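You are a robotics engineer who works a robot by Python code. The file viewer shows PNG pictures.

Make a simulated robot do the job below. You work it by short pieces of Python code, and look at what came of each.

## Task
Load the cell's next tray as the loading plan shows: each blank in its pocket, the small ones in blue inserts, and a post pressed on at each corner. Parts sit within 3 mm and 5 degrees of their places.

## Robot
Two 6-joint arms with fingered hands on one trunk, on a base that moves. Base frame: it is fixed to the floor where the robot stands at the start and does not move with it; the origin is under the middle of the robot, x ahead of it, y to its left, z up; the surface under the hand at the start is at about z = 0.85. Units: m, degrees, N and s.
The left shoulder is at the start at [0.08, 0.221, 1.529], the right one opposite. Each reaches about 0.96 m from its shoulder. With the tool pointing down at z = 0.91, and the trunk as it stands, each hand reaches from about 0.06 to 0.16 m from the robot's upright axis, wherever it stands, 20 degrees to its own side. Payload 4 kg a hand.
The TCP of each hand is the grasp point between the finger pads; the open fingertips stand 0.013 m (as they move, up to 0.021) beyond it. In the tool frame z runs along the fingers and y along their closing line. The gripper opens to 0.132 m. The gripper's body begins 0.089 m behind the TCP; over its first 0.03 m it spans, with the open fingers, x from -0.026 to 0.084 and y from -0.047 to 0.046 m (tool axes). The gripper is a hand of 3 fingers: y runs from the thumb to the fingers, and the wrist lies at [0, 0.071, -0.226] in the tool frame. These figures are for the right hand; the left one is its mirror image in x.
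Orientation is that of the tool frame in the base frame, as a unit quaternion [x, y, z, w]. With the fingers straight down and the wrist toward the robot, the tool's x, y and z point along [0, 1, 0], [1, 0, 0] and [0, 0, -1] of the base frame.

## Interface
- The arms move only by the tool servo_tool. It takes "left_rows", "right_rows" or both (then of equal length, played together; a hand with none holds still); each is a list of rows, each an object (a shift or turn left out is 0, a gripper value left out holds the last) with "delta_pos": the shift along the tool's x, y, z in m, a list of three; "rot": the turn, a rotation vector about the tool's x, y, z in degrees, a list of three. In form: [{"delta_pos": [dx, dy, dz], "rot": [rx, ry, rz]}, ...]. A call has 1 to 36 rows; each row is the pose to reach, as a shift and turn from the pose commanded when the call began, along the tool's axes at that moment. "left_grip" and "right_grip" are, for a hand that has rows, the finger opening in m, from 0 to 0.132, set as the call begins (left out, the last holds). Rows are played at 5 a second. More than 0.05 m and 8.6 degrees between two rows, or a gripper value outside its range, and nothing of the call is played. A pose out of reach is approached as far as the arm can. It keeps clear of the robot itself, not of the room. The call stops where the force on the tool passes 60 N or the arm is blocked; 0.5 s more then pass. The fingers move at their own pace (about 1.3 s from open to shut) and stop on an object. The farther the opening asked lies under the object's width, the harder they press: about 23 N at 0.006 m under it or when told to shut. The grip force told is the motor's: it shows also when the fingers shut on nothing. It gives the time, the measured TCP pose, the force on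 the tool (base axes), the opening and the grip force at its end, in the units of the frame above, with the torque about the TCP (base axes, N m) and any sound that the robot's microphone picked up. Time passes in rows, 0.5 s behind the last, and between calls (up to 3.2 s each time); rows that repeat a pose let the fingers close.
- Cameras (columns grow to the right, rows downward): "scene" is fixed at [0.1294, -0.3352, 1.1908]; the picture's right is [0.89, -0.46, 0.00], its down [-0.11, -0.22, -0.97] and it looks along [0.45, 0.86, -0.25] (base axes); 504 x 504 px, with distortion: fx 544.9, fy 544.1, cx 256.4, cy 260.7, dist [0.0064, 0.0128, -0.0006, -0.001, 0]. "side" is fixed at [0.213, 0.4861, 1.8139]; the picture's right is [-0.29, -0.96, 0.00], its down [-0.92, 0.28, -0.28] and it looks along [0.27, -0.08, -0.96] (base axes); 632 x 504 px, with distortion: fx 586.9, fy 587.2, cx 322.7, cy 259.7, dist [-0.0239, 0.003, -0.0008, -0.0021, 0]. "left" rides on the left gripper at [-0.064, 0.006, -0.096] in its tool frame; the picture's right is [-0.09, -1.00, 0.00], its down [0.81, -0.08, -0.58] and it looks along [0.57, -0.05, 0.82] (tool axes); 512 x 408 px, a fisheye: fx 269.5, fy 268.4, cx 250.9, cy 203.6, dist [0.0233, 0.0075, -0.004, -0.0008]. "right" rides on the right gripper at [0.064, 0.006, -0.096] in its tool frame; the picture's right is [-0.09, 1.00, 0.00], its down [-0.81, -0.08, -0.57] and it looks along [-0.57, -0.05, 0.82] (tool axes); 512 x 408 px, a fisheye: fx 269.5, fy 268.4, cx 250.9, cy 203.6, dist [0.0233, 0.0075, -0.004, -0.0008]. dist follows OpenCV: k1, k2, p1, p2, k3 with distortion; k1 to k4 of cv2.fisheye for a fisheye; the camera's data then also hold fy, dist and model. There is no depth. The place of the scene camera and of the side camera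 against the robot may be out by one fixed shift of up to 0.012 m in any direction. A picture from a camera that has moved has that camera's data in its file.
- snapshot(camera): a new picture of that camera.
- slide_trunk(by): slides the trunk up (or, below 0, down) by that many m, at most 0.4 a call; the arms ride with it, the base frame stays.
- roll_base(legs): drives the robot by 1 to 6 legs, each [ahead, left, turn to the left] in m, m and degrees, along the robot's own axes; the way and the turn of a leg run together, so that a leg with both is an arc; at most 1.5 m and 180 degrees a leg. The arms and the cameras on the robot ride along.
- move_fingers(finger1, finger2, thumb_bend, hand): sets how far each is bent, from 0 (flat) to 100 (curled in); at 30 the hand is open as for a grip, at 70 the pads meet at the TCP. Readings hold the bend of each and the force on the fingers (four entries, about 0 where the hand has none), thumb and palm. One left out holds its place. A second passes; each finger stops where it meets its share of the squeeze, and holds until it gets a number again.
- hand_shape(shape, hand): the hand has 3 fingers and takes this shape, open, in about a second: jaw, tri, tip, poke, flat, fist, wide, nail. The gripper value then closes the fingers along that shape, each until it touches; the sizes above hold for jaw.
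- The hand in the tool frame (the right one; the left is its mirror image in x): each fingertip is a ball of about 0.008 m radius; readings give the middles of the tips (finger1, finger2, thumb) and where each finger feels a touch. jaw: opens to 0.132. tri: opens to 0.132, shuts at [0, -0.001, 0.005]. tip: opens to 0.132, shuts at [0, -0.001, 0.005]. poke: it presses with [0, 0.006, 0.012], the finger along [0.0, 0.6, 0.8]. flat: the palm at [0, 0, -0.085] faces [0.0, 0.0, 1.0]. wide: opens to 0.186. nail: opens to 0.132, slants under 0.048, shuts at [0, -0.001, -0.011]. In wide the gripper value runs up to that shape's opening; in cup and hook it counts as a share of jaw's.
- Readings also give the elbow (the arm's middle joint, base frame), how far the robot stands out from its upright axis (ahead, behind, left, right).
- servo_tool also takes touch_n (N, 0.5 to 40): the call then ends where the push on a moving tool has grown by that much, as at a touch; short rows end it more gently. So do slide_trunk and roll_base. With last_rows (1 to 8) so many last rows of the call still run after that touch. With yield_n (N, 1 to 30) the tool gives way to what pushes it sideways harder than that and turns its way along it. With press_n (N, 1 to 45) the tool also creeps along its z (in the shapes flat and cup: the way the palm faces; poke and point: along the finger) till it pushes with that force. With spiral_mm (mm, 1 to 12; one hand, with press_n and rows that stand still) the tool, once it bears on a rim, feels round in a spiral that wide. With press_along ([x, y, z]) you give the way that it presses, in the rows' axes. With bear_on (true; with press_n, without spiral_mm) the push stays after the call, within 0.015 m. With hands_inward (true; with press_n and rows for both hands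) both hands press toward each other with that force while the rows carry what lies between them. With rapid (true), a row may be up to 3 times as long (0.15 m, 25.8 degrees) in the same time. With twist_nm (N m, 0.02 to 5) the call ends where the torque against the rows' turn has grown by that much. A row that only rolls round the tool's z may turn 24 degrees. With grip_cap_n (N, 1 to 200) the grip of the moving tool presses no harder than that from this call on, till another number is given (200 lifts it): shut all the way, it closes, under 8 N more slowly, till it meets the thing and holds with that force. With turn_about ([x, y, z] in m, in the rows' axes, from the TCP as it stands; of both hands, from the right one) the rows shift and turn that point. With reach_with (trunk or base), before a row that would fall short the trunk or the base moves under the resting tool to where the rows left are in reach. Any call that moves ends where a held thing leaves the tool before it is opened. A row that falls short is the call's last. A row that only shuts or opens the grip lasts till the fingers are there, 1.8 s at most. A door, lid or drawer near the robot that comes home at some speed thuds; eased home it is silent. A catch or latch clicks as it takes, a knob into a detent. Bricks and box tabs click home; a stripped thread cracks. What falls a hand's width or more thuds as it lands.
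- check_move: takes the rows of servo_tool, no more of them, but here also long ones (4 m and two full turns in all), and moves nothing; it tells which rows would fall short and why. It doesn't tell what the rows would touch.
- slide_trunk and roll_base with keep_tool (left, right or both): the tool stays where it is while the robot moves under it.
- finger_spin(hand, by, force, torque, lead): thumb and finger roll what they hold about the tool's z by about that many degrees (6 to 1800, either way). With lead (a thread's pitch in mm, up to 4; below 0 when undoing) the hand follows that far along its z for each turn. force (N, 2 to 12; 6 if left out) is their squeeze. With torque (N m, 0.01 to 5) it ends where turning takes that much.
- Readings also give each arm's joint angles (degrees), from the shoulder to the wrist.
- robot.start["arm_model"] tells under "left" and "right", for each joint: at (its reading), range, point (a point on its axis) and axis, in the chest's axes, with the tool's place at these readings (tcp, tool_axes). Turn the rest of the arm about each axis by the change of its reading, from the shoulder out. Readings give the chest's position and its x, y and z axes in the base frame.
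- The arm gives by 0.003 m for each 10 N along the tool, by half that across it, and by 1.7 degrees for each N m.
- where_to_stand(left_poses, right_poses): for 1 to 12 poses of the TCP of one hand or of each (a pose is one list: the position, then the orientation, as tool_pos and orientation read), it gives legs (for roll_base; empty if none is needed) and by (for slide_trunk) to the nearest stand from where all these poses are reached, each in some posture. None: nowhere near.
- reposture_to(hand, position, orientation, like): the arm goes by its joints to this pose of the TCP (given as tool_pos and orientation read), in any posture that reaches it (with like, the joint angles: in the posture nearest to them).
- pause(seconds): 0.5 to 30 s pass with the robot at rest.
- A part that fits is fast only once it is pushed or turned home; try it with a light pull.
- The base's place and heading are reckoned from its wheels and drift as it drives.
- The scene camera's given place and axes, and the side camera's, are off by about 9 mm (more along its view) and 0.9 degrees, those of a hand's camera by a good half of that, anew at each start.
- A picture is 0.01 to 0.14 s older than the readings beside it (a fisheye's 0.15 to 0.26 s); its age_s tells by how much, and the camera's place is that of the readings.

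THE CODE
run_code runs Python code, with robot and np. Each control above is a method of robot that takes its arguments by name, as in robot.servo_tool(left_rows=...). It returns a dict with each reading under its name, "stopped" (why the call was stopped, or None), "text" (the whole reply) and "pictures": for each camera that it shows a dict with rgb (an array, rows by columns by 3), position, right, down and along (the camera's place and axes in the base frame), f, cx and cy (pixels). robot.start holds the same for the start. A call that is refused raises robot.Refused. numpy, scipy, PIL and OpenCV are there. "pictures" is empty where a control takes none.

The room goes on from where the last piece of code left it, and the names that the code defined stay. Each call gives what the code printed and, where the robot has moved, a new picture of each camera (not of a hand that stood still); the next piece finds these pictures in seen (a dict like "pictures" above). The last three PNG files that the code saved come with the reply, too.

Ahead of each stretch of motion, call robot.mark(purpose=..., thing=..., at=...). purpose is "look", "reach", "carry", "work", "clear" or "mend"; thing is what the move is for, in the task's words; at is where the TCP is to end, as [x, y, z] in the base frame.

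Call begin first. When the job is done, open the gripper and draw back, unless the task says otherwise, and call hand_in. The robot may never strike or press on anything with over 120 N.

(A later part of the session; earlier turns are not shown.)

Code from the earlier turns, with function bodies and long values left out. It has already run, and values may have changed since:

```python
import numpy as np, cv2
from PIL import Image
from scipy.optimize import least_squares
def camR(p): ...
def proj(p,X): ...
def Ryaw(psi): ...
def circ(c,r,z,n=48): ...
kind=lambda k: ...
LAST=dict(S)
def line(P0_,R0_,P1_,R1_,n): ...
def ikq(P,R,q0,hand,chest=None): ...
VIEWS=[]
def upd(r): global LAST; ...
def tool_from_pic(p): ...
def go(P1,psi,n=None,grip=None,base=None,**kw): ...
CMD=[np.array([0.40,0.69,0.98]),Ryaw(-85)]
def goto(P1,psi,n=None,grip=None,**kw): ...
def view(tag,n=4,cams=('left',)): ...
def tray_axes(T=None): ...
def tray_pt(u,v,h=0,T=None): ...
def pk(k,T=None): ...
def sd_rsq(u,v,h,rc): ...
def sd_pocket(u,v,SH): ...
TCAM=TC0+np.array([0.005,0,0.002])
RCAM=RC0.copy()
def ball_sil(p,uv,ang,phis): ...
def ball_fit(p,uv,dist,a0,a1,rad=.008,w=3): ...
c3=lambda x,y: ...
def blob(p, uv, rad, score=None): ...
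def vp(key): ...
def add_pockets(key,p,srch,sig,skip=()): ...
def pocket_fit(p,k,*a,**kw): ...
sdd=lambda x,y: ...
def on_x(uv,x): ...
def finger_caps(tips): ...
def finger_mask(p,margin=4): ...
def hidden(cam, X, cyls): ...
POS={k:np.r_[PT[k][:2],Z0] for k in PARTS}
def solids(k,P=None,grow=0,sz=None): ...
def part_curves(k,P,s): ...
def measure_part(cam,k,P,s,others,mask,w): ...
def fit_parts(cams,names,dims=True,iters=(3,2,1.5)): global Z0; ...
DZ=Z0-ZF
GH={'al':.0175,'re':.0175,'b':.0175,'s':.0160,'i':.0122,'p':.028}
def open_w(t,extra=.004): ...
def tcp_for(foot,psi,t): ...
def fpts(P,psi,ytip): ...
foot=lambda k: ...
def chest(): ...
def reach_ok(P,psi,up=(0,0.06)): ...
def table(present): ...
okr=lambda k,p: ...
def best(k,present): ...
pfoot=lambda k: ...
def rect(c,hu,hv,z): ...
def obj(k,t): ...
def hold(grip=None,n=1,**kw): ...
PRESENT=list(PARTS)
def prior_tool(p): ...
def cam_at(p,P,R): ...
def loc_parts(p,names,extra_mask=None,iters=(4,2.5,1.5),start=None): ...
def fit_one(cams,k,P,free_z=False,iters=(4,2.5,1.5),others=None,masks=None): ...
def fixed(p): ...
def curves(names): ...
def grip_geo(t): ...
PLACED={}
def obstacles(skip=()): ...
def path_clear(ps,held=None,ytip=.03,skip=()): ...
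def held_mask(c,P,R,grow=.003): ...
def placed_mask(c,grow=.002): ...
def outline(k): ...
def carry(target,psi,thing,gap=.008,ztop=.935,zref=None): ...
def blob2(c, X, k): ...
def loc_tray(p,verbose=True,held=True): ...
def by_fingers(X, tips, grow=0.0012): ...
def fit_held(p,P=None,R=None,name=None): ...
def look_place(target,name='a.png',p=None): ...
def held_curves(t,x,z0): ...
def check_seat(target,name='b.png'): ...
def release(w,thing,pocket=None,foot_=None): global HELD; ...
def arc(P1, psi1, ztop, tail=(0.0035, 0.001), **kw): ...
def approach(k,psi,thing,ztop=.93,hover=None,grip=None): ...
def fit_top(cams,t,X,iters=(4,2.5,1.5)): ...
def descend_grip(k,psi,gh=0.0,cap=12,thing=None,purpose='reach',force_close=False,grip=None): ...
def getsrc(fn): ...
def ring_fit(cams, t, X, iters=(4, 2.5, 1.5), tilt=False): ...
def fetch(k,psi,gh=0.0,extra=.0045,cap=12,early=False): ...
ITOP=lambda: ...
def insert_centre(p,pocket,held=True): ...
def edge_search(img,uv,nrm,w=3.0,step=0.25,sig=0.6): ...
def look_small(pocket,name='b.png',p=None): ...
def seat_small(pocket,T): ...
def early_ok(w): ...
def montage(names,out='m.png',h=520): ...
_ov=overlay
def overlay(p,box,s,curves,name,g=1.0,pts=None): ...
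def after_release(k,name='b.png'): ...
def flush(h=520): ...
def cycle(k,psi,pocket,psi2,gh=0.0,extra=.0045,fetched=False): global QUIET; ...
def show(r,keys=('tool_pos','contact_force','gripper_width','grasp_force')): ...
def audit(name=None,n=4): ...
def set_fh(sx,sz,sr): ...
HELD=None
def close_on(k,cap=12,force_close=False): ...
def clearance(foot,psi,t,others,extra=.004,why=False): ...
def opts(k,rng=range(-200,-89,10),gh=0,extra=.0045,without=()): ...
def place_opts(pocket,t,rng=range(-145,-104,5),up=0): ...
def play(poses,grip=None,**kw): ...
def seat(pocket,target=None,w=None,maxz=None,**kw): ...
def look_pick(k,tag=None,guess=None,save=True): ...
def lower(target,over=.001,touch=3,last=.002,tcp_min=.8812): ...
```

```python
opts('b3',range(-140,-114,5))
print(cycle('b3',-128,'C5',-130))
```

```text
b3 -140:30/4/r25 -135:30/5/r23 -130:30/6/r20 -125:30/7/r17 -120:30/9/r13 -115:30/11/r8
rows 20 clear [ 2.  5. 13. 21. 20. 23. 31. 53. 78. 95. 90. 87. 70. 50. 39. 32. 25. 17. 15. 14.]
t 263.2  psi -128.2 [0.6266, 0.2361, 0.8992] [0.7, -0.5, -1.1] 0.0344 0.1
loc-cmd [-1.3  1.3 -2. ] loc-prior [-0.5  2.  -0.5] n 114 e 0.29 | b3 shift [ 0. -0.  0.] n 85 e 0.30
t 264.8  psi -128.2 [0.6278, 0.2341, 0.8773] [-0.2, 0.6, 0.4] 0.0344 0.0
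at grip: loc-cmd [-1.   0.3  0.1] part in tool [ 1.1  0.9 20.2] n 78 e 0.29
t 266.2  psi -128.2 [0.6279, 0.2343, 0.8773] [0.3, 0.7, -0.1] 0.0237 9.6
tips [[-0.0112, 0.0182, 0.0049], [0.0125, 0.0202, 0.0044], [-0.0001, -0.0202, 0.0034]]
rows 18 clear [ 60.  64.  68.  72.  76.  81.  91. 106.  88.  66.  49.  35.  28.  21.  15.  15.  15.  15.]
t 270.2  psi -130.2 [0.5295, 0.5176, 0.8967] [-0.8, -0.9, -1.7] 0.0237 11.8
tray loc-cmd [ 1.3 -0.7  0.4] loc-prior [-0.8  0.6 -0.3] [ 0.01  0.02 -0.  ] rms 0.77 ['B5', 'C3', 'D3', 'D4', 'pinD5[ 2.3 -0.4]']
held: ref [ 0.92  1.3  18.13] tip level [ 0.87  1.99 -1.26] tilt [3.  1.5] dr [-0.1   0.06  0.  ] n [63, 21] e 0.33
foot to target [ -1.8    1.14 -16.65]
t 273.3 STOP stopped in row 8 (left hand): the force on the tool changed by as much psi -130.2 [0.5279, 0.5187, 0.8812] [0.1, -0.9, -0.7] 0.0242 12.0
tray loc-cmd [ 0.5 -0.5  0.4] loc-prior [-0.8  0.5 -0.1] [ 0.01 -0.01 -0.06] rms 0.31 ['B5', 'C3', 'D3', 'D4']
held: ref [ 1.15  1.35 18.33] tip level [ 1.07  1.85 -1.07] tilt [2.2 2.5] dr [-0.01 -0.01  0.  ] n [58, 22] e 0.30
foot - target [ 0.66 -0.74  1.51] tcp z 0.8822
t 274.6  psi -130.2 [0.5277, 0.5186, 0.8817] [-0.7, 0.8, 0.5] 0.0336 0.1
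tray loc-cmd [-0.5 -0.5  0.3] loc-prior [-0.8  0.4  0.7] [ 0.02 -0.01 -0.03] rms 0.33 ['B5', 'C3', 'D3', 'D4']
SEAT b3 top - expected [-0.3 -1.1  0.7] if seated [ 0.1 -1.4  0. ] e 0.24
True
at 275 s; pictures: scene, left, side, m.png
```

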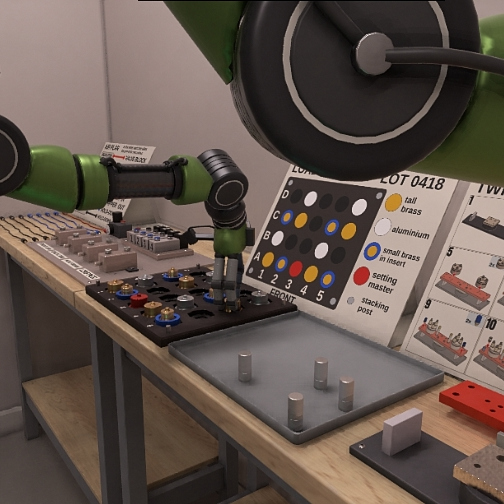

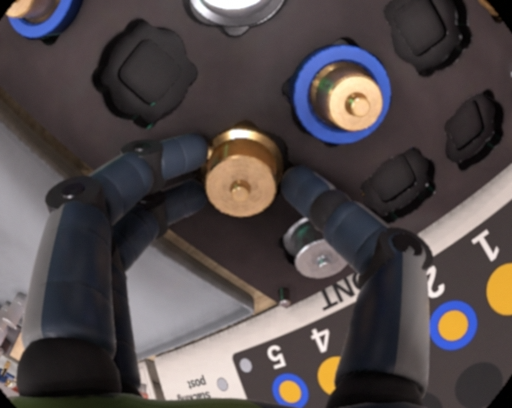

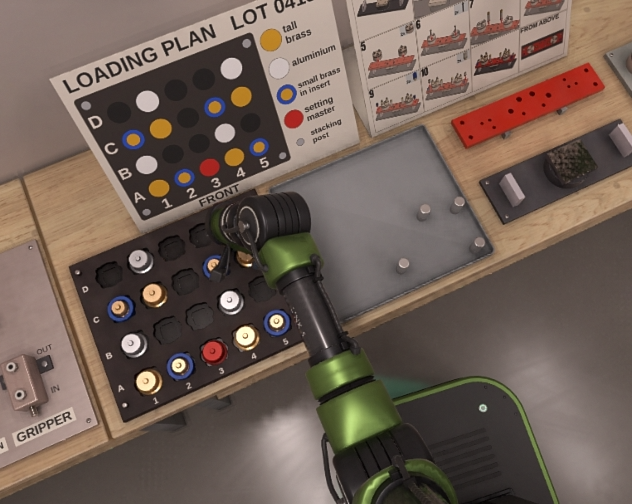

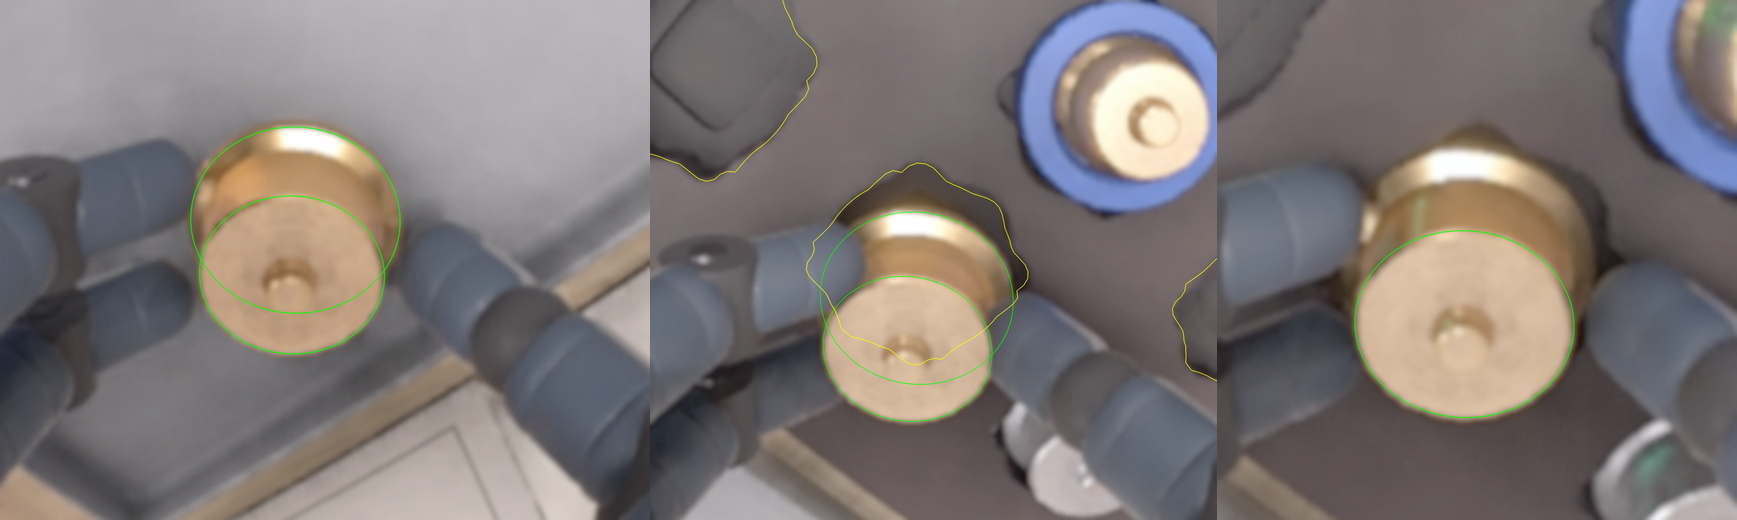

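```python
for k in ('p1','p2','p3','p4'): opts(k,range(-170,-89,10),extra=.006)
PIN={k:tray_pt(su*.1554,sv*.1175,0) for k,su,sv in (('pinA1',-1,-1),('pinA5',1,-1),('pinD1',-1,1),('pinD5',1,1))}
for k,X in PIN.items():
    oth=[(kind(j),P) for j,P in PLACED.items()]
    print(k,X,' '.join(f"{p}:{clearance(X,p,'p',oth,.005,True)[0]*1000:.0f}/r{reach_ok(tcp_for(X,p,'p'),p,(0,.055)):.0f}" for p in range(-150,-69,10)))
r=approach('p1',-135,'stacking post',ztop=.934)
print(look_pick('p1'))
a,b=audit('b.png'); _ov(b,(60,185,330,430),5,[],'c.png',.6)
```

```text
p1 -170:30/19/r34 -160:30/17/r42 -150:30/17/r37 -140:30/16/r31 -130:30/17/r24 -120:30/17/r18 -110:30/18/r12 -100:30/20/r6 -90:30/22/r0
p2 -170:30/62/r37 -160:25/59/r43 -150:20/56/r38 -140:15/53/r32 -130:12/50/r26 -120:9/49/r20 -110:9/48/r14 -100:11/47/r9 -90:11/48/r4
p3 -170:26/11/r44 -160:24/10/r41 -150:24/10/r35 -140:26/9/r29 -130:20/9/r24 -120:15/9/r18 -110:10/9/r13 -100:7/9/r8 -90:7/9/r3
p4 -170:20/9/r41 -160:23/9/r35 -150:27/9/r29 -140:30/9/r23 -130:30/9/r17 -120:30/9/r11 -110:30/9/r5 -100:30/9/r0 -90:30/10/r-4
pinA1 [0.3405 0.7603 0.8683] -150:23/r-41 -140:19/r-27 -130:17/r-13 -120:14/r1 -110:12/r14 -100:11/r26 -90:11/r37 -80:12/r38 -70:13/r32
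pinA5 [0.3852 0.4527 0.8683] -150:18/r24 -140:15/r28 -130:12/r29 -120:10/r30 -110:9/r26 -100:10/r20 -90:11/r13 -80:13/r7 -70:17/r1
pinD1 [0.5731 0.7941 0.8683] -150:30/r-21 -140:30/r-5 -130:30/r10 -120:30/r24 -110:30/r22 -100:30/r18 -90:30/r12 -80:30/r0 -70:30/r-99
pinD5 [0.6178 0.4865 0.8683] -150:20/r21 -140:23/r33 -130:26/r44 -120:24/r40 -110:20/r35 -100:17/r29 -90:15/r24 -80:12/r18 -70:11/r14
rows 15 clear [ 2.  5. 13. 23. 29. 41. 61. 76. 51. 32. 26. 22. 17. 15. 15.]
t 278.0  psi -135.0 [0.4346, 0.2768, 0.9127] [-0.3, 0.1, -0.8] 0.0347 0.0
loc-cmd [0.4 0.4 0.1] loc-prior [-0.7  0.8 -0.6] n 178 e 0.26 | p1 shift [0. 0. 0.] n 60 e 0.30
(array([0., 0., 0.]), 60, np.float64(0.297080605773513))
AUDIT al1@B4 [0.4, -0.2, -0.5] | i4@C1 [-0.7, -0.4, 0.5] | al4@D5 [-0.7, -0.3, 0.1] | i2@C4 [-0.7, -0.0, 0.4] | s3@C1 [-1.3, -0.6, -1.8] | red@A3 [-0.8, -0.6, -1.0] | al3@B1 [0.4, 1.8, -0.7] | b1@A1 [-1.1, -0.0, -0.7] | s1@C4 [-0.5, 0.4, -1.7] | al2@D2 [0.3, -0.6, 0.1] | i1@A5 [-0.3, 0.7, -0.2] | s4@A5 [-0.3, 0.2, -2.3] | b4@C2 [-0.1, -1.8, -0.2] | i3@A2 [-0.6, 0.1, 0.5] | s2@A2 [-0.6, -0.5, -1.7] | b2@A4 [-0.1, -1.2, -0.7] | b3@C5 [0.5, -1.6, -0.9]
at 278 s; pictures: scene, left, side, a.png, b.png, c.png
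```

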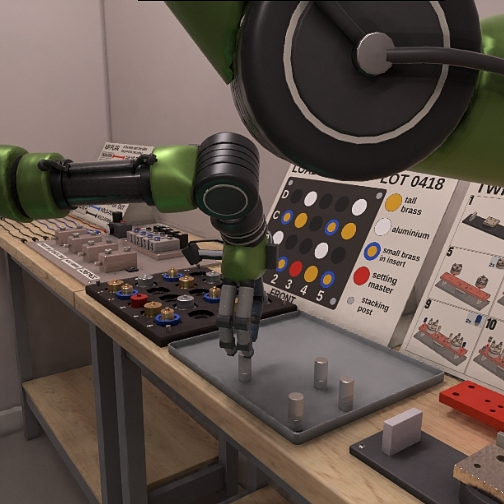

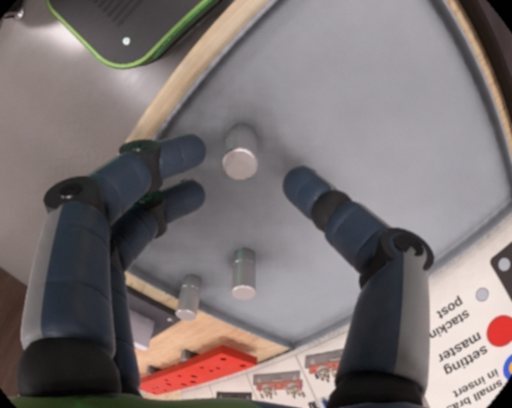

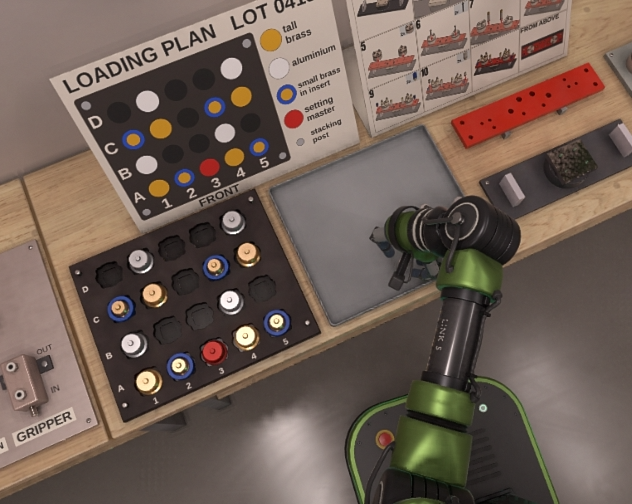

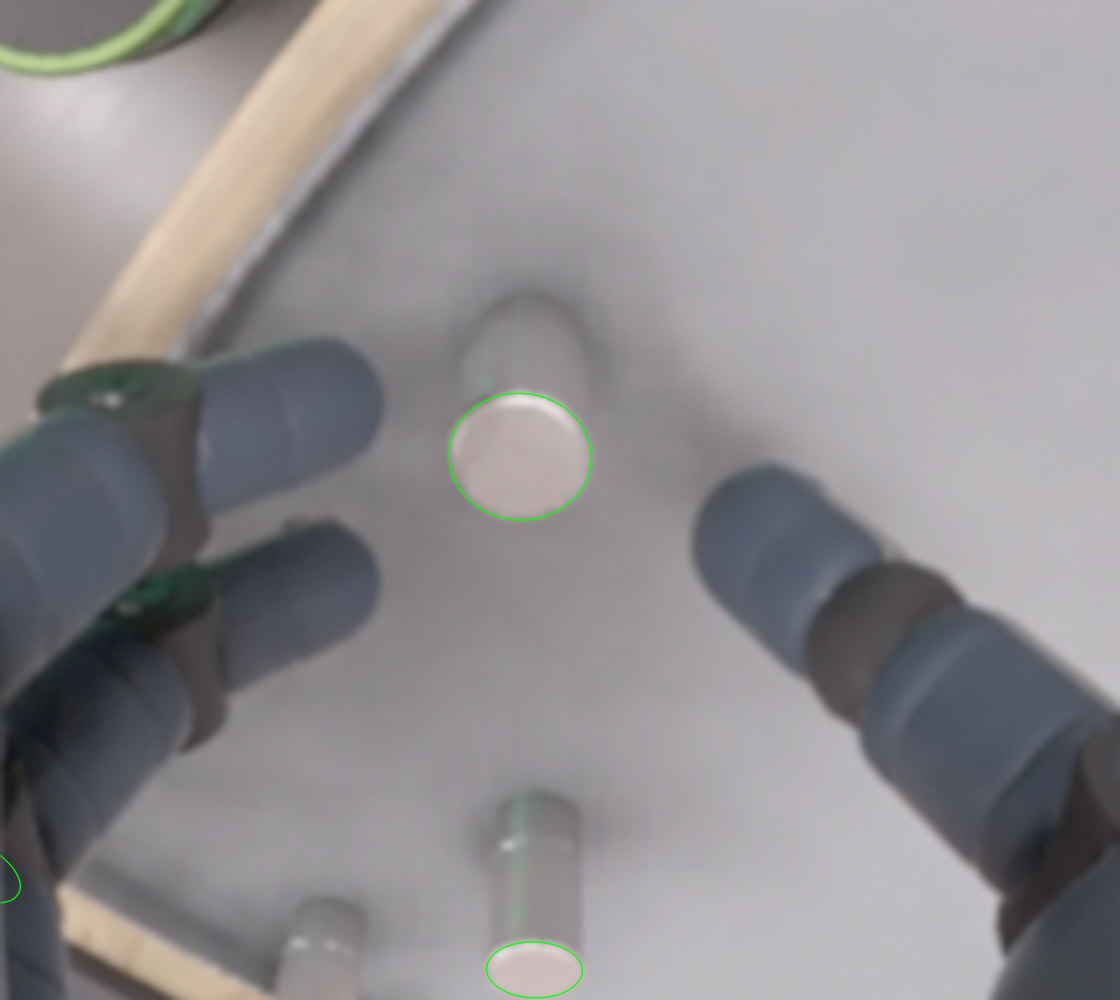

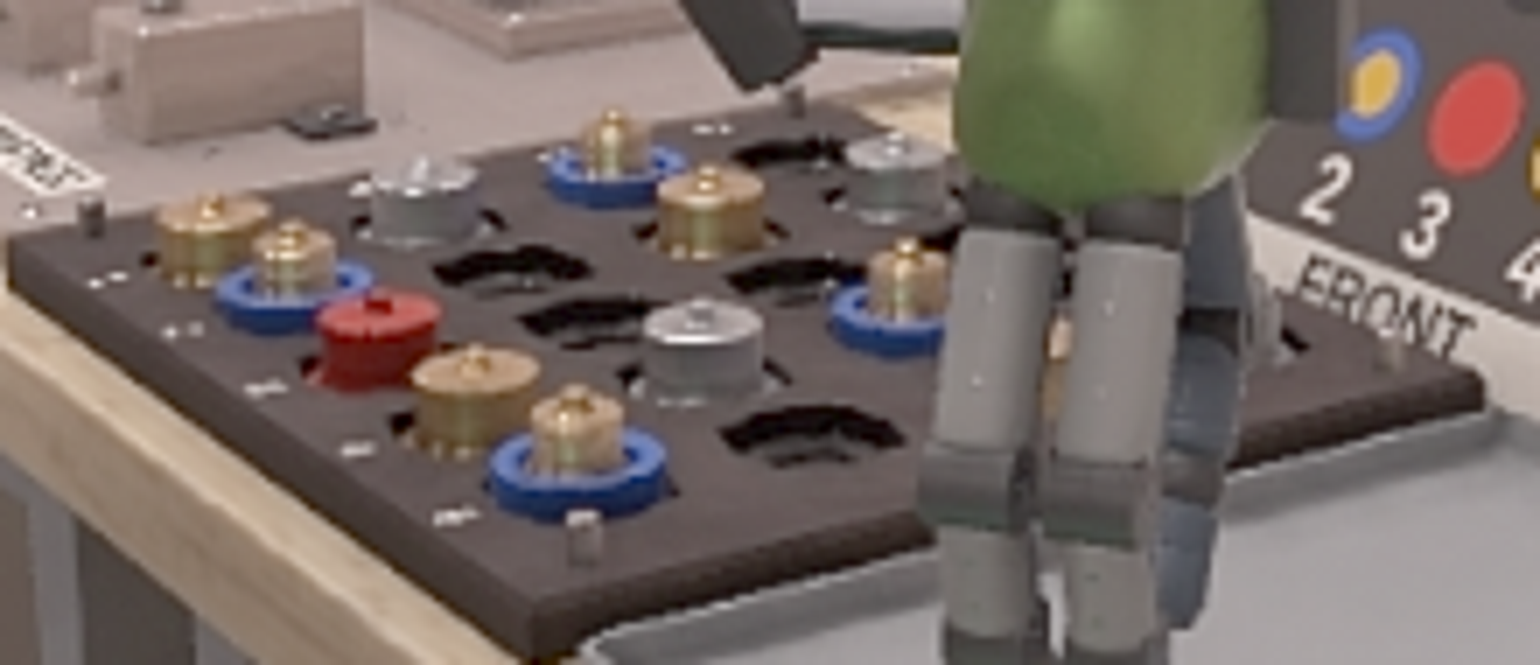

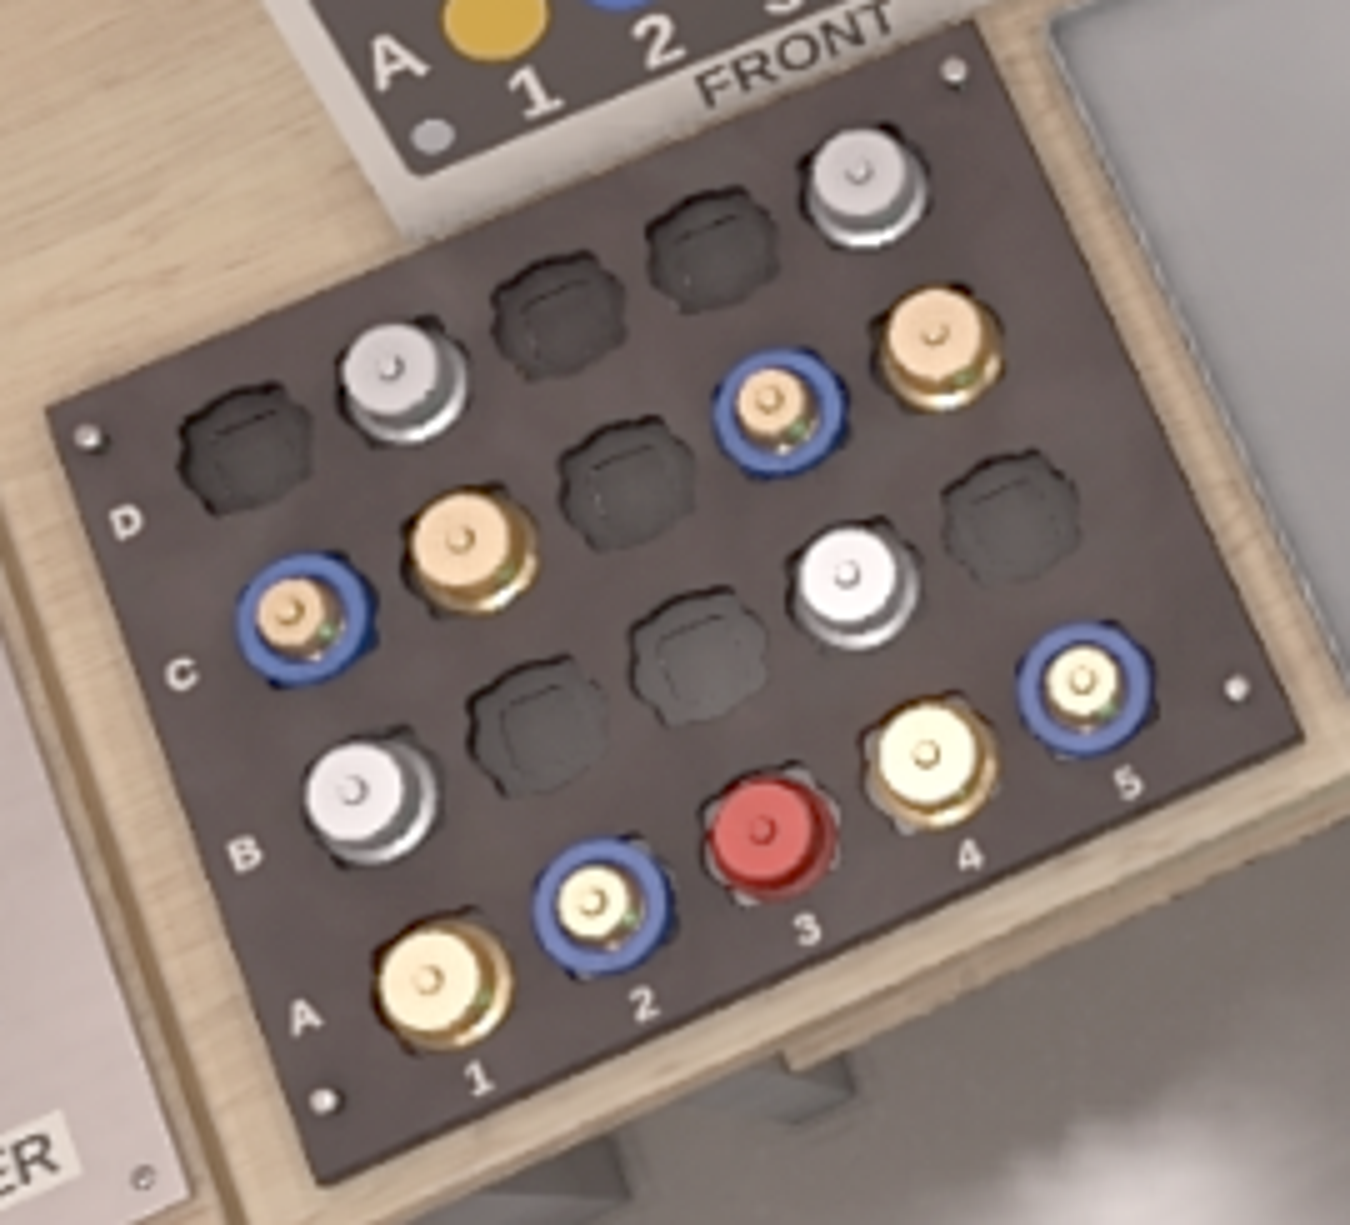

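```python
GH['p']=.027
ok=descend_grip('p1',-135,grip=.025,cap=12); print(ok,LAST['left_finger forces'])
G2=view('g2_p1',4,('left','scene'))
a=_ov(G2['left'],(190,110,300,230),7,[],None,.8); b=_ov(G2['scene'],(215,330,275,395),840/65,[],None,.6)
Image.fromarray(np.hstack([a[:839],b[:839]])).save('b.png')
```

```text
t 279.7  psi -135.0 [0.4341, 0.2749, 0.8847] [0.1, 0.0, -0.3] 0.0242 0.0
at grip: loc-cmd [-0.4  0.4  1.4] part in tool [ 0.8  2.3 30.4] n 55 e 0.32
t 281.6  psi -135.0 [0.4342, 0.2749, 0.8847] [-0.5, 0.0, 0.3] 0.0092 11.8
tips [[-0.0126, 0.0133, 0.0045], [0.0116, 0.0143, 0.0047], [0.0001, -0.0117, 0.0024]]
True [5.3, 6.0, 0.0, 0.0, 11.1, 0.0]
at 282 s; pictures: scene, left, side, a.png, b.png
```

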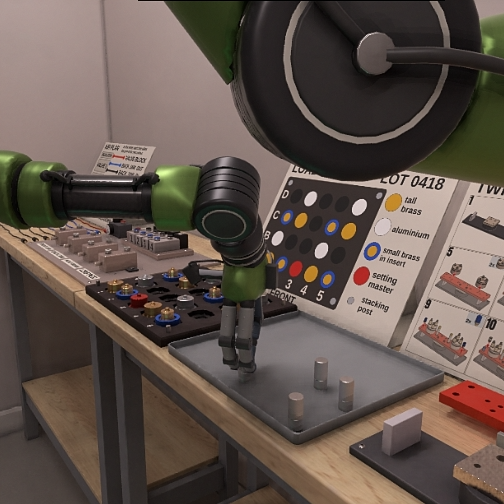

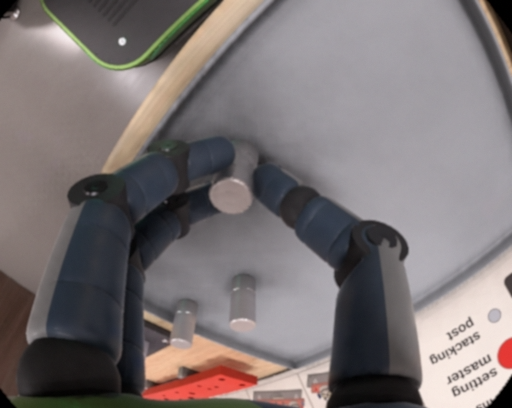

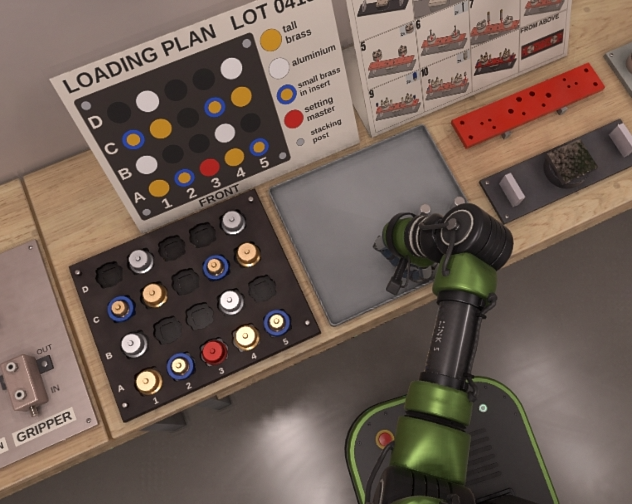

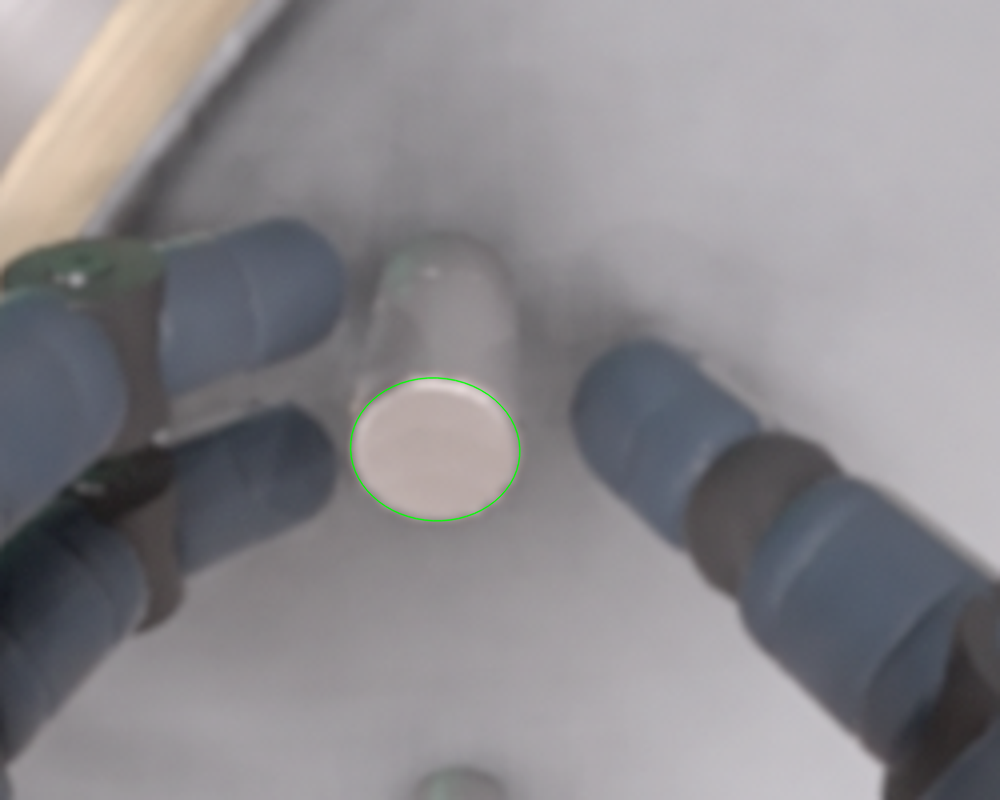

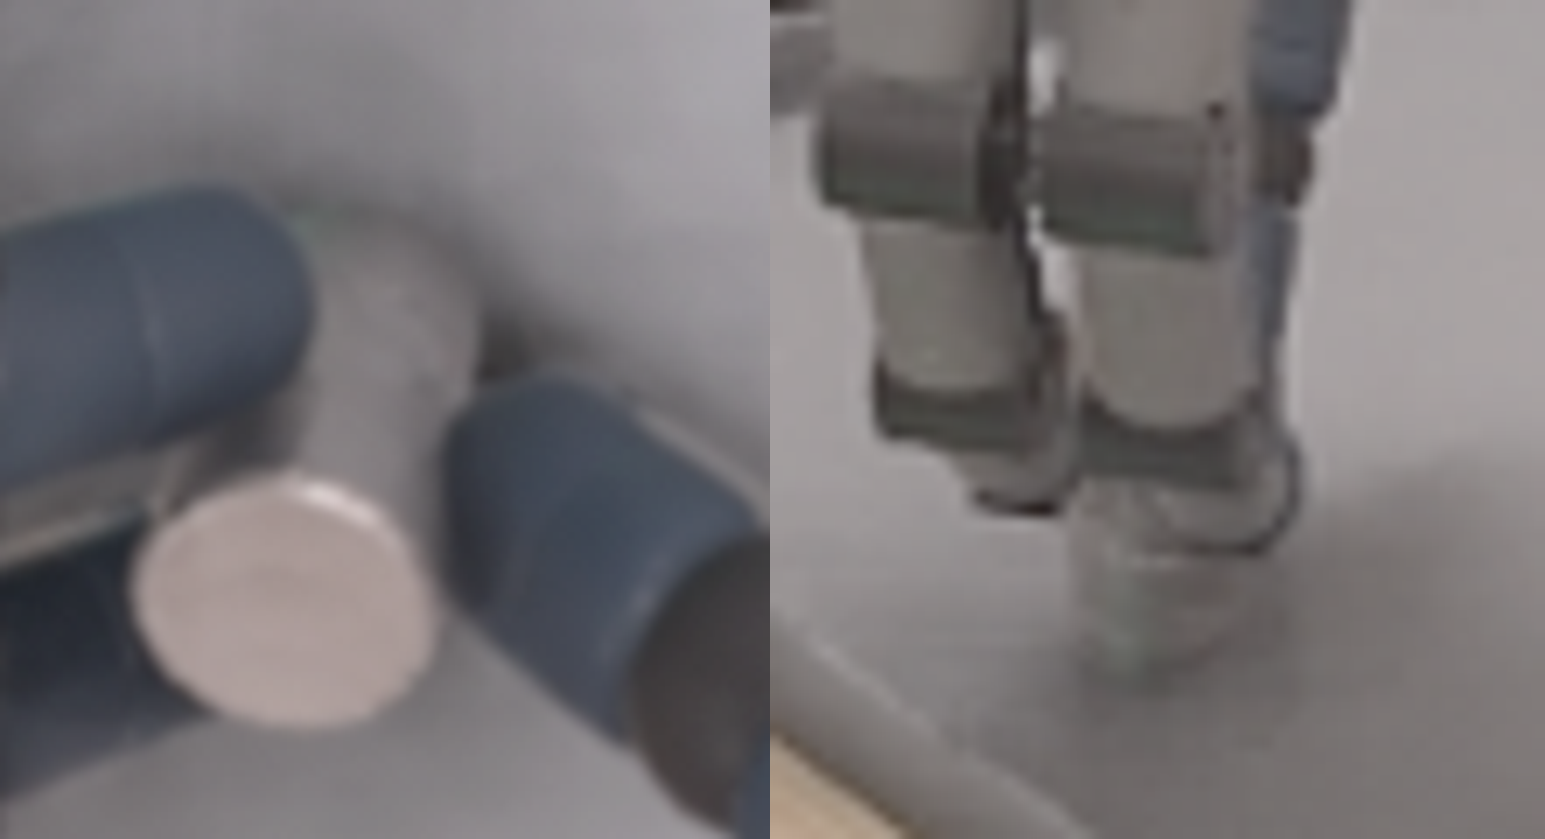

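```python
TILT=np.zeros(3)   # the hand's lean, in tool axes
def arc2(P1,psi1,ztop,tilt1=(0,0,0)):
    global TILT
    R0=CMD[1]; CMD[1]=R0@rv(TILT).T; ps=arc(P1,psi1,ztop); CMD[1]=R0
    P0_=CMD[0]; h=(np.array(P1)-P0_)[:2]; out=[]
    for P,R in ps:
        f=np.clip((P-P0_)[:2]@h/(h@h),0,1); out.append((P,R@rv(TILT+(np.array(tilt1)-TILT)*f)))
    return out
def carry_post(pin,psi,tilt,gap=.028,ztop=.952):
    global TILT
    k=HELD['k']
    if k in PRESENT: PRESENT.remove(k)
    R1=Ryaw(psi)@rv(tilt); P1=PIN[pin]+[0,0,.011+gap+DZ]-R1@HELD['rel']
    ps=arc2(P1,psi,ztop,tilt); cl=path_clear(ps,k,.014); print('rows',len(ps),'clear',(cl*1000).round(0)); assert cl.min()>.003
    robot.mark(purpose='carry',thing='stacking post to the corner pin',at=(PIN[pin]+[0,0,DZ]-R1@HELD['rel']).tolist())
    r=play(ps); TILT=np.array(tilt,float); return r
HELD['rel']=np.array([.0008,.0015,.0285])
r=carry_post('pinA5',-135,np.radians([-4,0,0]))
G=view('p_p1',6,('left','scene')); p=G['left']; P,R=loc_tray(p); c=cam_at(p,P,R)
cur=[(circ(PIN['pinA5'],.004,PIN['pinA5'][2]+h),(255,255,0)) for h in (0,.0108)]
_ov(c,(190,90,300,230),9,cur,'a.png',.6)
sc_=fixed(G['scene']); _ov(sc_,(130,270,200,345),14,cur,'b.png',.6)
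```

```text
rows 13 clear [ 77.  77.  78.  82.  92. 112.  85.  53.  41.  38.  30.  29.  28.]
t 284.5  psi -135.1 [0.3879, 0.4544, 0.938] [0.3, 0.0, -0.1] 0.0087 11.7
tray loc-cmd [ 1.3 -0.6  0.1] loc-prior [ 0.3  0.6 -0. ] [ 0.01 -0.    0.  ] rms 0.10 ['B3', 'B5', 'L5']
at 285 s; pictures: scene, left, side, a.png, b.png
```

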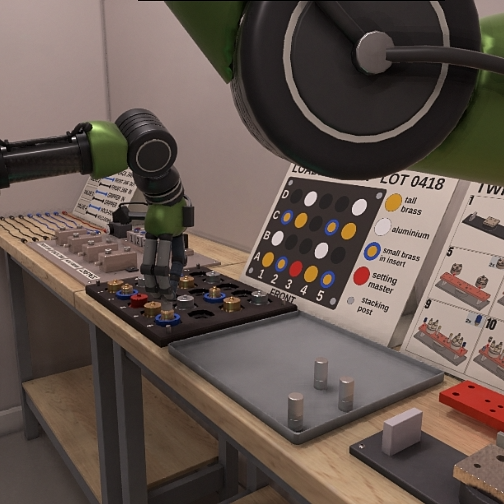

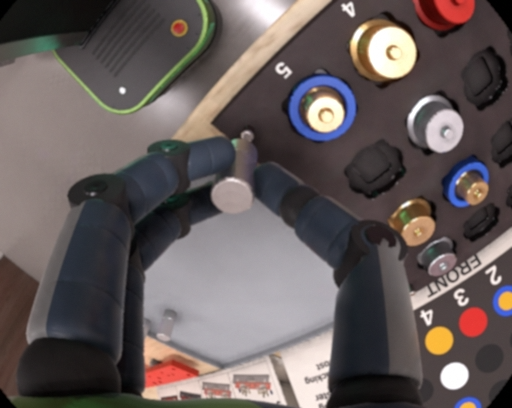

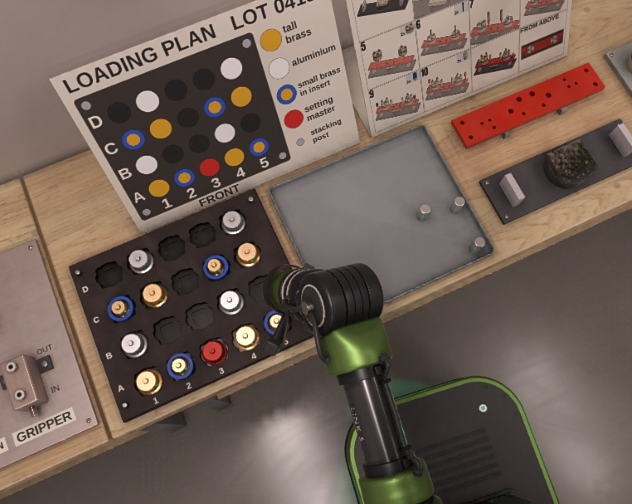

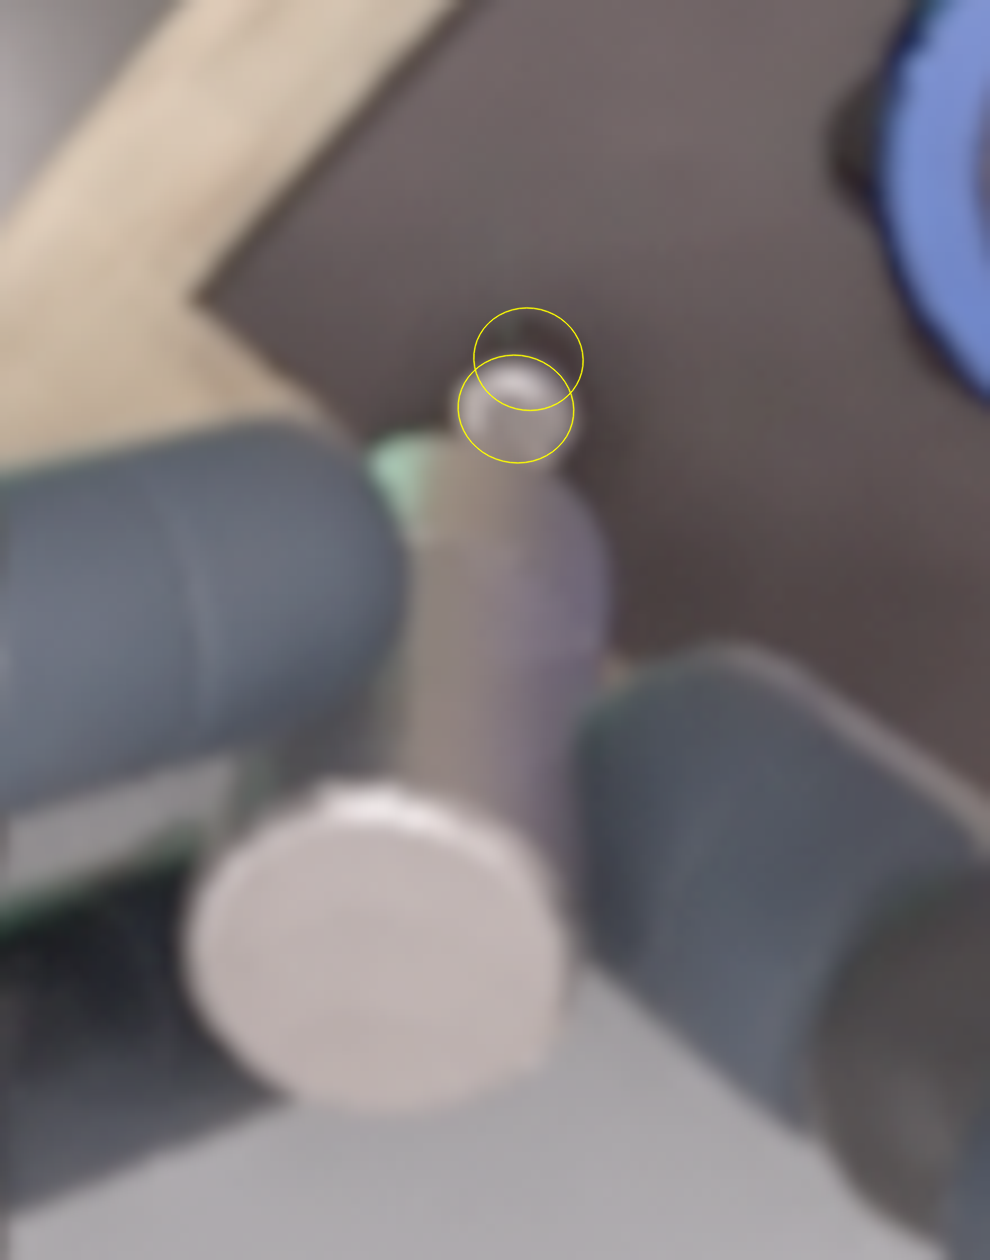

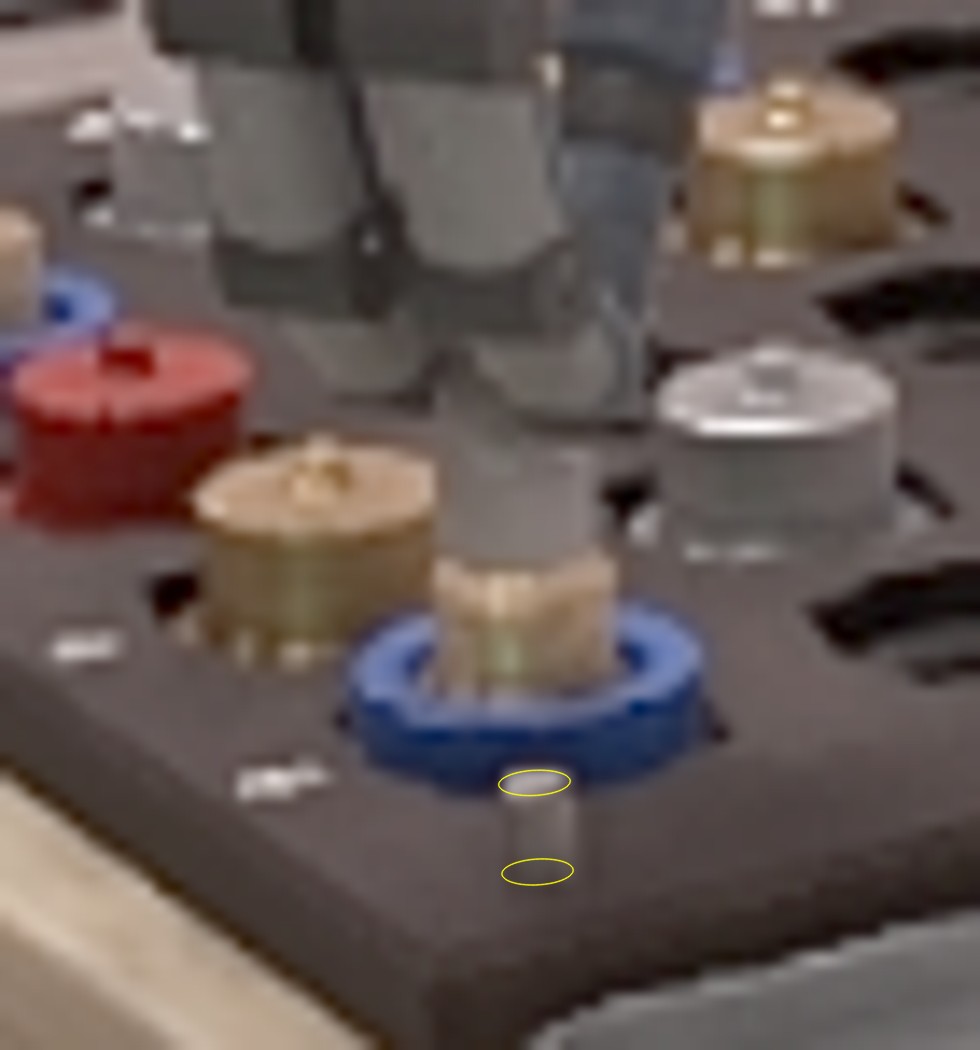

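```python
PR,PL=.0089,.039
def post_curves(x,cam_t):
    # x: foot centre (tool frame) and two tilts; cam_t: camera place in the tool frame
    A=rv([x[3],x[4],0]); ax=A@[0,0,-1.]; f=np.array(x[:3]); a=np.linspace(0,2*np.pi,60,endpoint=False); ring=np.c_[np.cos(a),np.sin(a),0*a]@A.T
    v=cam_t-f; v-=ax*(v@ax); D=np.linalg.norm(v); v/=D; n=np.cross(ax,v); s=np.linspace(.001,PL-.003,24)[:,None]
    sil=[f+s*ax+PR*(v*PR/D+sg*n*np.sqrt(1-(PR/D)**2)) for sg in (1,-1)]
    return [f+PL*ax+.0087*ring,f+PR*ring]+sil,ring@v
def fit_post(p,x0,scene=None,iters=(4,2.5,1.5),z0=None):
    P,R=p['est']; x=np.array(x0,float); cams=[(posed(p,TCAM,RCAM),True)]; z0=x[2] if z0 is None else z0
    if scene is not None: cams.append((posed(scene,R.T@(scene['position']-P),R.T@camR(scene)),False))
    for w in iters:
        M=[]
        for c,hand in cams:
            cs,face=post_curves(x,c['position'])
            for j,C in enumerate(cs):
                if not hand and j==0: continue
                uv=proj(c,C); tg=np.gradient(uv,axis=0) if j>1 else np.roll(uv,-1,0)-np.roll(uv,1,0); N=np.c_[tg[:,1],-tg[:,0]]; N/=np.linalg.norm(N,axis=1)[:,None]
                ok=~by_fingers(C,p['tips'],.0008) if hand else C[:,2]>.017
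                if j==1: ok&=face>(.1 if hand else .6)
                if ok.sum()<2: continue
                ww=w if hand else w*.5; off,st=edge_search(c['rgb'],uv[ok],N[ok],ww); g=(np.abs(off)<ww-.2)&(st>.15)
                M.append((c,j,np.where(ok)[0][g],(uv[ok]+off[:,None]*N[ok])[g],N[ok][g],np.minimum(st[g]/.5,1)*(1 if hand else .8)))
        def res(x): return np.concatenate([[(x[2]-z0)/.0012,x[4]/.025,(x[3]-.07)/.06]]+[((proj(c,post_curves(x,c['position'])[0][j][i])-q)*N).sum(1)*wt/.8 for c,j,i,q,N,wt in M if len(i)])
        s=least_squares(res,x,loss='cauchy',x_scale=[.001]*3+[.03]*2); x=s.x
    print('post foot in tool',(x[:3]*1000).round(2),'tilt',np.degrees(x[3:]).round(1),'n',[len(m[2]) for m in M],'e %.2f'%np.median(np.abs(s.fun)))
    return x
def show_post(p,x,pin,scene,name):
    P,R=p['est']; c=cam_at(p,P,R); pc=[(circ(PIN[pin],.004,PIN[pin][2]+h),(255,255,0)) for h in (0,.0108)]
    cur=lambda cam:[(C@R.T+P,(0,255,0)) for C in post_curves(x,R.T@(cam['position']-P))[0]]
    a=_ov(c,(195,105,285,225),8,cur(c)+pc,None,.6); uv=proj(scene,P+R@x[:3])[0].round().astype(int)
    b=_ov(scene,(uv[0]-20,uv[1]-28,uv[0]+20,uv[1]+32),16,cur(scene)+pc,None,.6); Image.fromarray(np.hstack([a,b])).save(name)
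def post_state(p,x,pin):
    P,R=p['est']; F=P+R@x[:3]; ax=R@rv([x[3],x[4],0])@[0,0,-1.]
    print('foot - pin base',((F-PIN[pin])*1000).round(2),'lean deg',np.degrees(ax[:2]).round(1)); return F,ax
x0=np.array([.001,.001,.0315,.08,0])
xa=fit_post(p,x0); post_state(p,xa,'pinA5')
xb=fit_post(p,x0,sc_); F,ax=post_state(p,xb,'pinA5'); show_post(p,xb,'pinA5',sc_,'a.png')
```

```text
post foot in tool [-0.33  2.92 31.44] tilt [ 2.8 -2.6] n [60, 18, 3, 6] e 0.39
foot - pin base [-0.66 -0.96 39.3 ] lean deg [ 2.6 -1. ]
post foot in tool [-0.4   2.96 31.38] tilt [ 2.8 -2.6] n [60, 18, 3, 7, 18, 6, 0] e 0.36
foot - pin base [-0.74 -0.94 39.35] lean deg [ 2.7 -1. ]
at 285 s; pictures: a.png
```

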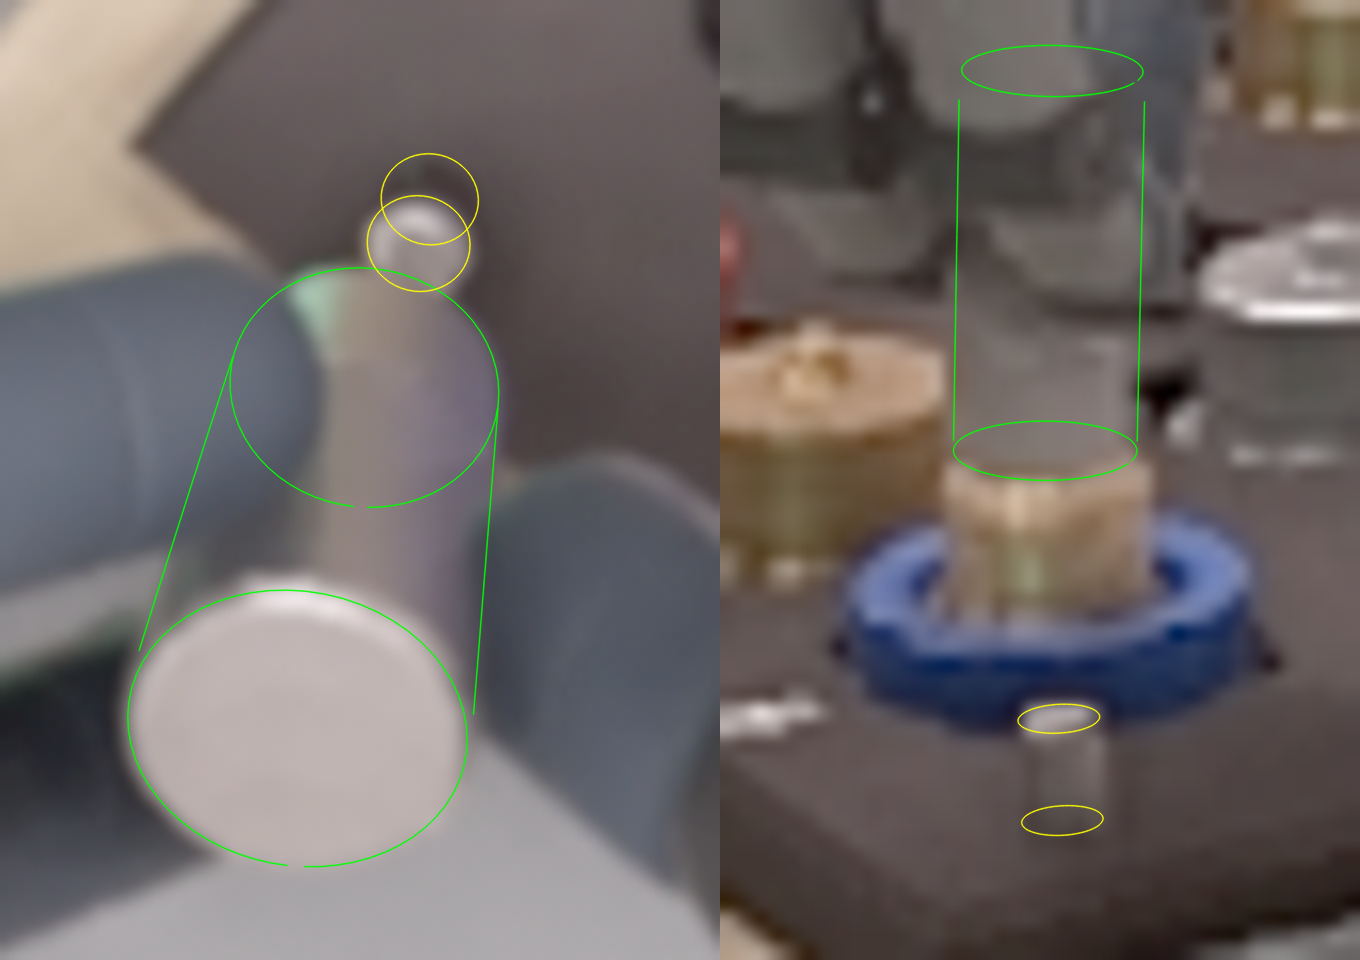

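```python
for tag,z in (('g_p1',.0335),('h_p1',.059)):
    q=[v for v in VIEWS if v['tag']==tag][-1]; PRESENT.append('p1'); Pq,Rq,_,_=loc_parts(q,PRESENT); PRESENT.remove('p1'); q['est']=(Pq,Rq)
    f=Rq.T@(foot('p1')-Pq); print(tag,'expected',(f*1000).round(2)); x=fit_post(q,np.r_[f,0,0])
    if tag=='g_p1': _ov(posed(q,TCAM,RCAM),(195,105,285,225),7,[(C,(0,255,0)) for C in post_curves(x,TCAM)[0]],'a.png',1.3)
for PL in (.039,.040,.041):
    x=fit_post(p,x0,sc_); post_state(p,x,'pinA5')
PL=.040
```

```text
g_p1 expected [ 0.85  2.32 33.4 ]
post foot in tool [-0.22  2.34 33.58] tilt [-0.1 -1.3] n [60, 25, 21, 20] e 0.37
h_p1 expected [ 0.21  2.72 58.56]
post foot in tool [-0.    2.99 60.07] tilt [-0.4 -1.2] n [60, 25, 19, 17] e 0.32
post foot in tool [-0.4   2.96 31.38] tilt [ 2.8 -2.6] n [60, 18, 3, 7, 18, 6, 0] e 0.36
foot - pin base [-0.74 -0.94 39.35] lean deg [ 2.7 -1. ]
post foot in tool [-0.26  2.95 31.8 ] tilt [ 2.6 -1.7] n [59, 18, 2, 8, 16, 6, 2] e 0.32
foot - pin base [-0.65 -1.05 38.93] lean deg [ 2.2 -0.2]
post foot in tool [ 0.7  2.8 34. ] tilt [ 2.9 -1.5] n [60, 20, 3, 8, 7, 3, 1] e 0.35
foot - pin base [ 0.03 -1.73 36.73] lean deg [ 1.8 -0.3]
at 285 s; pictures: a.png
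```

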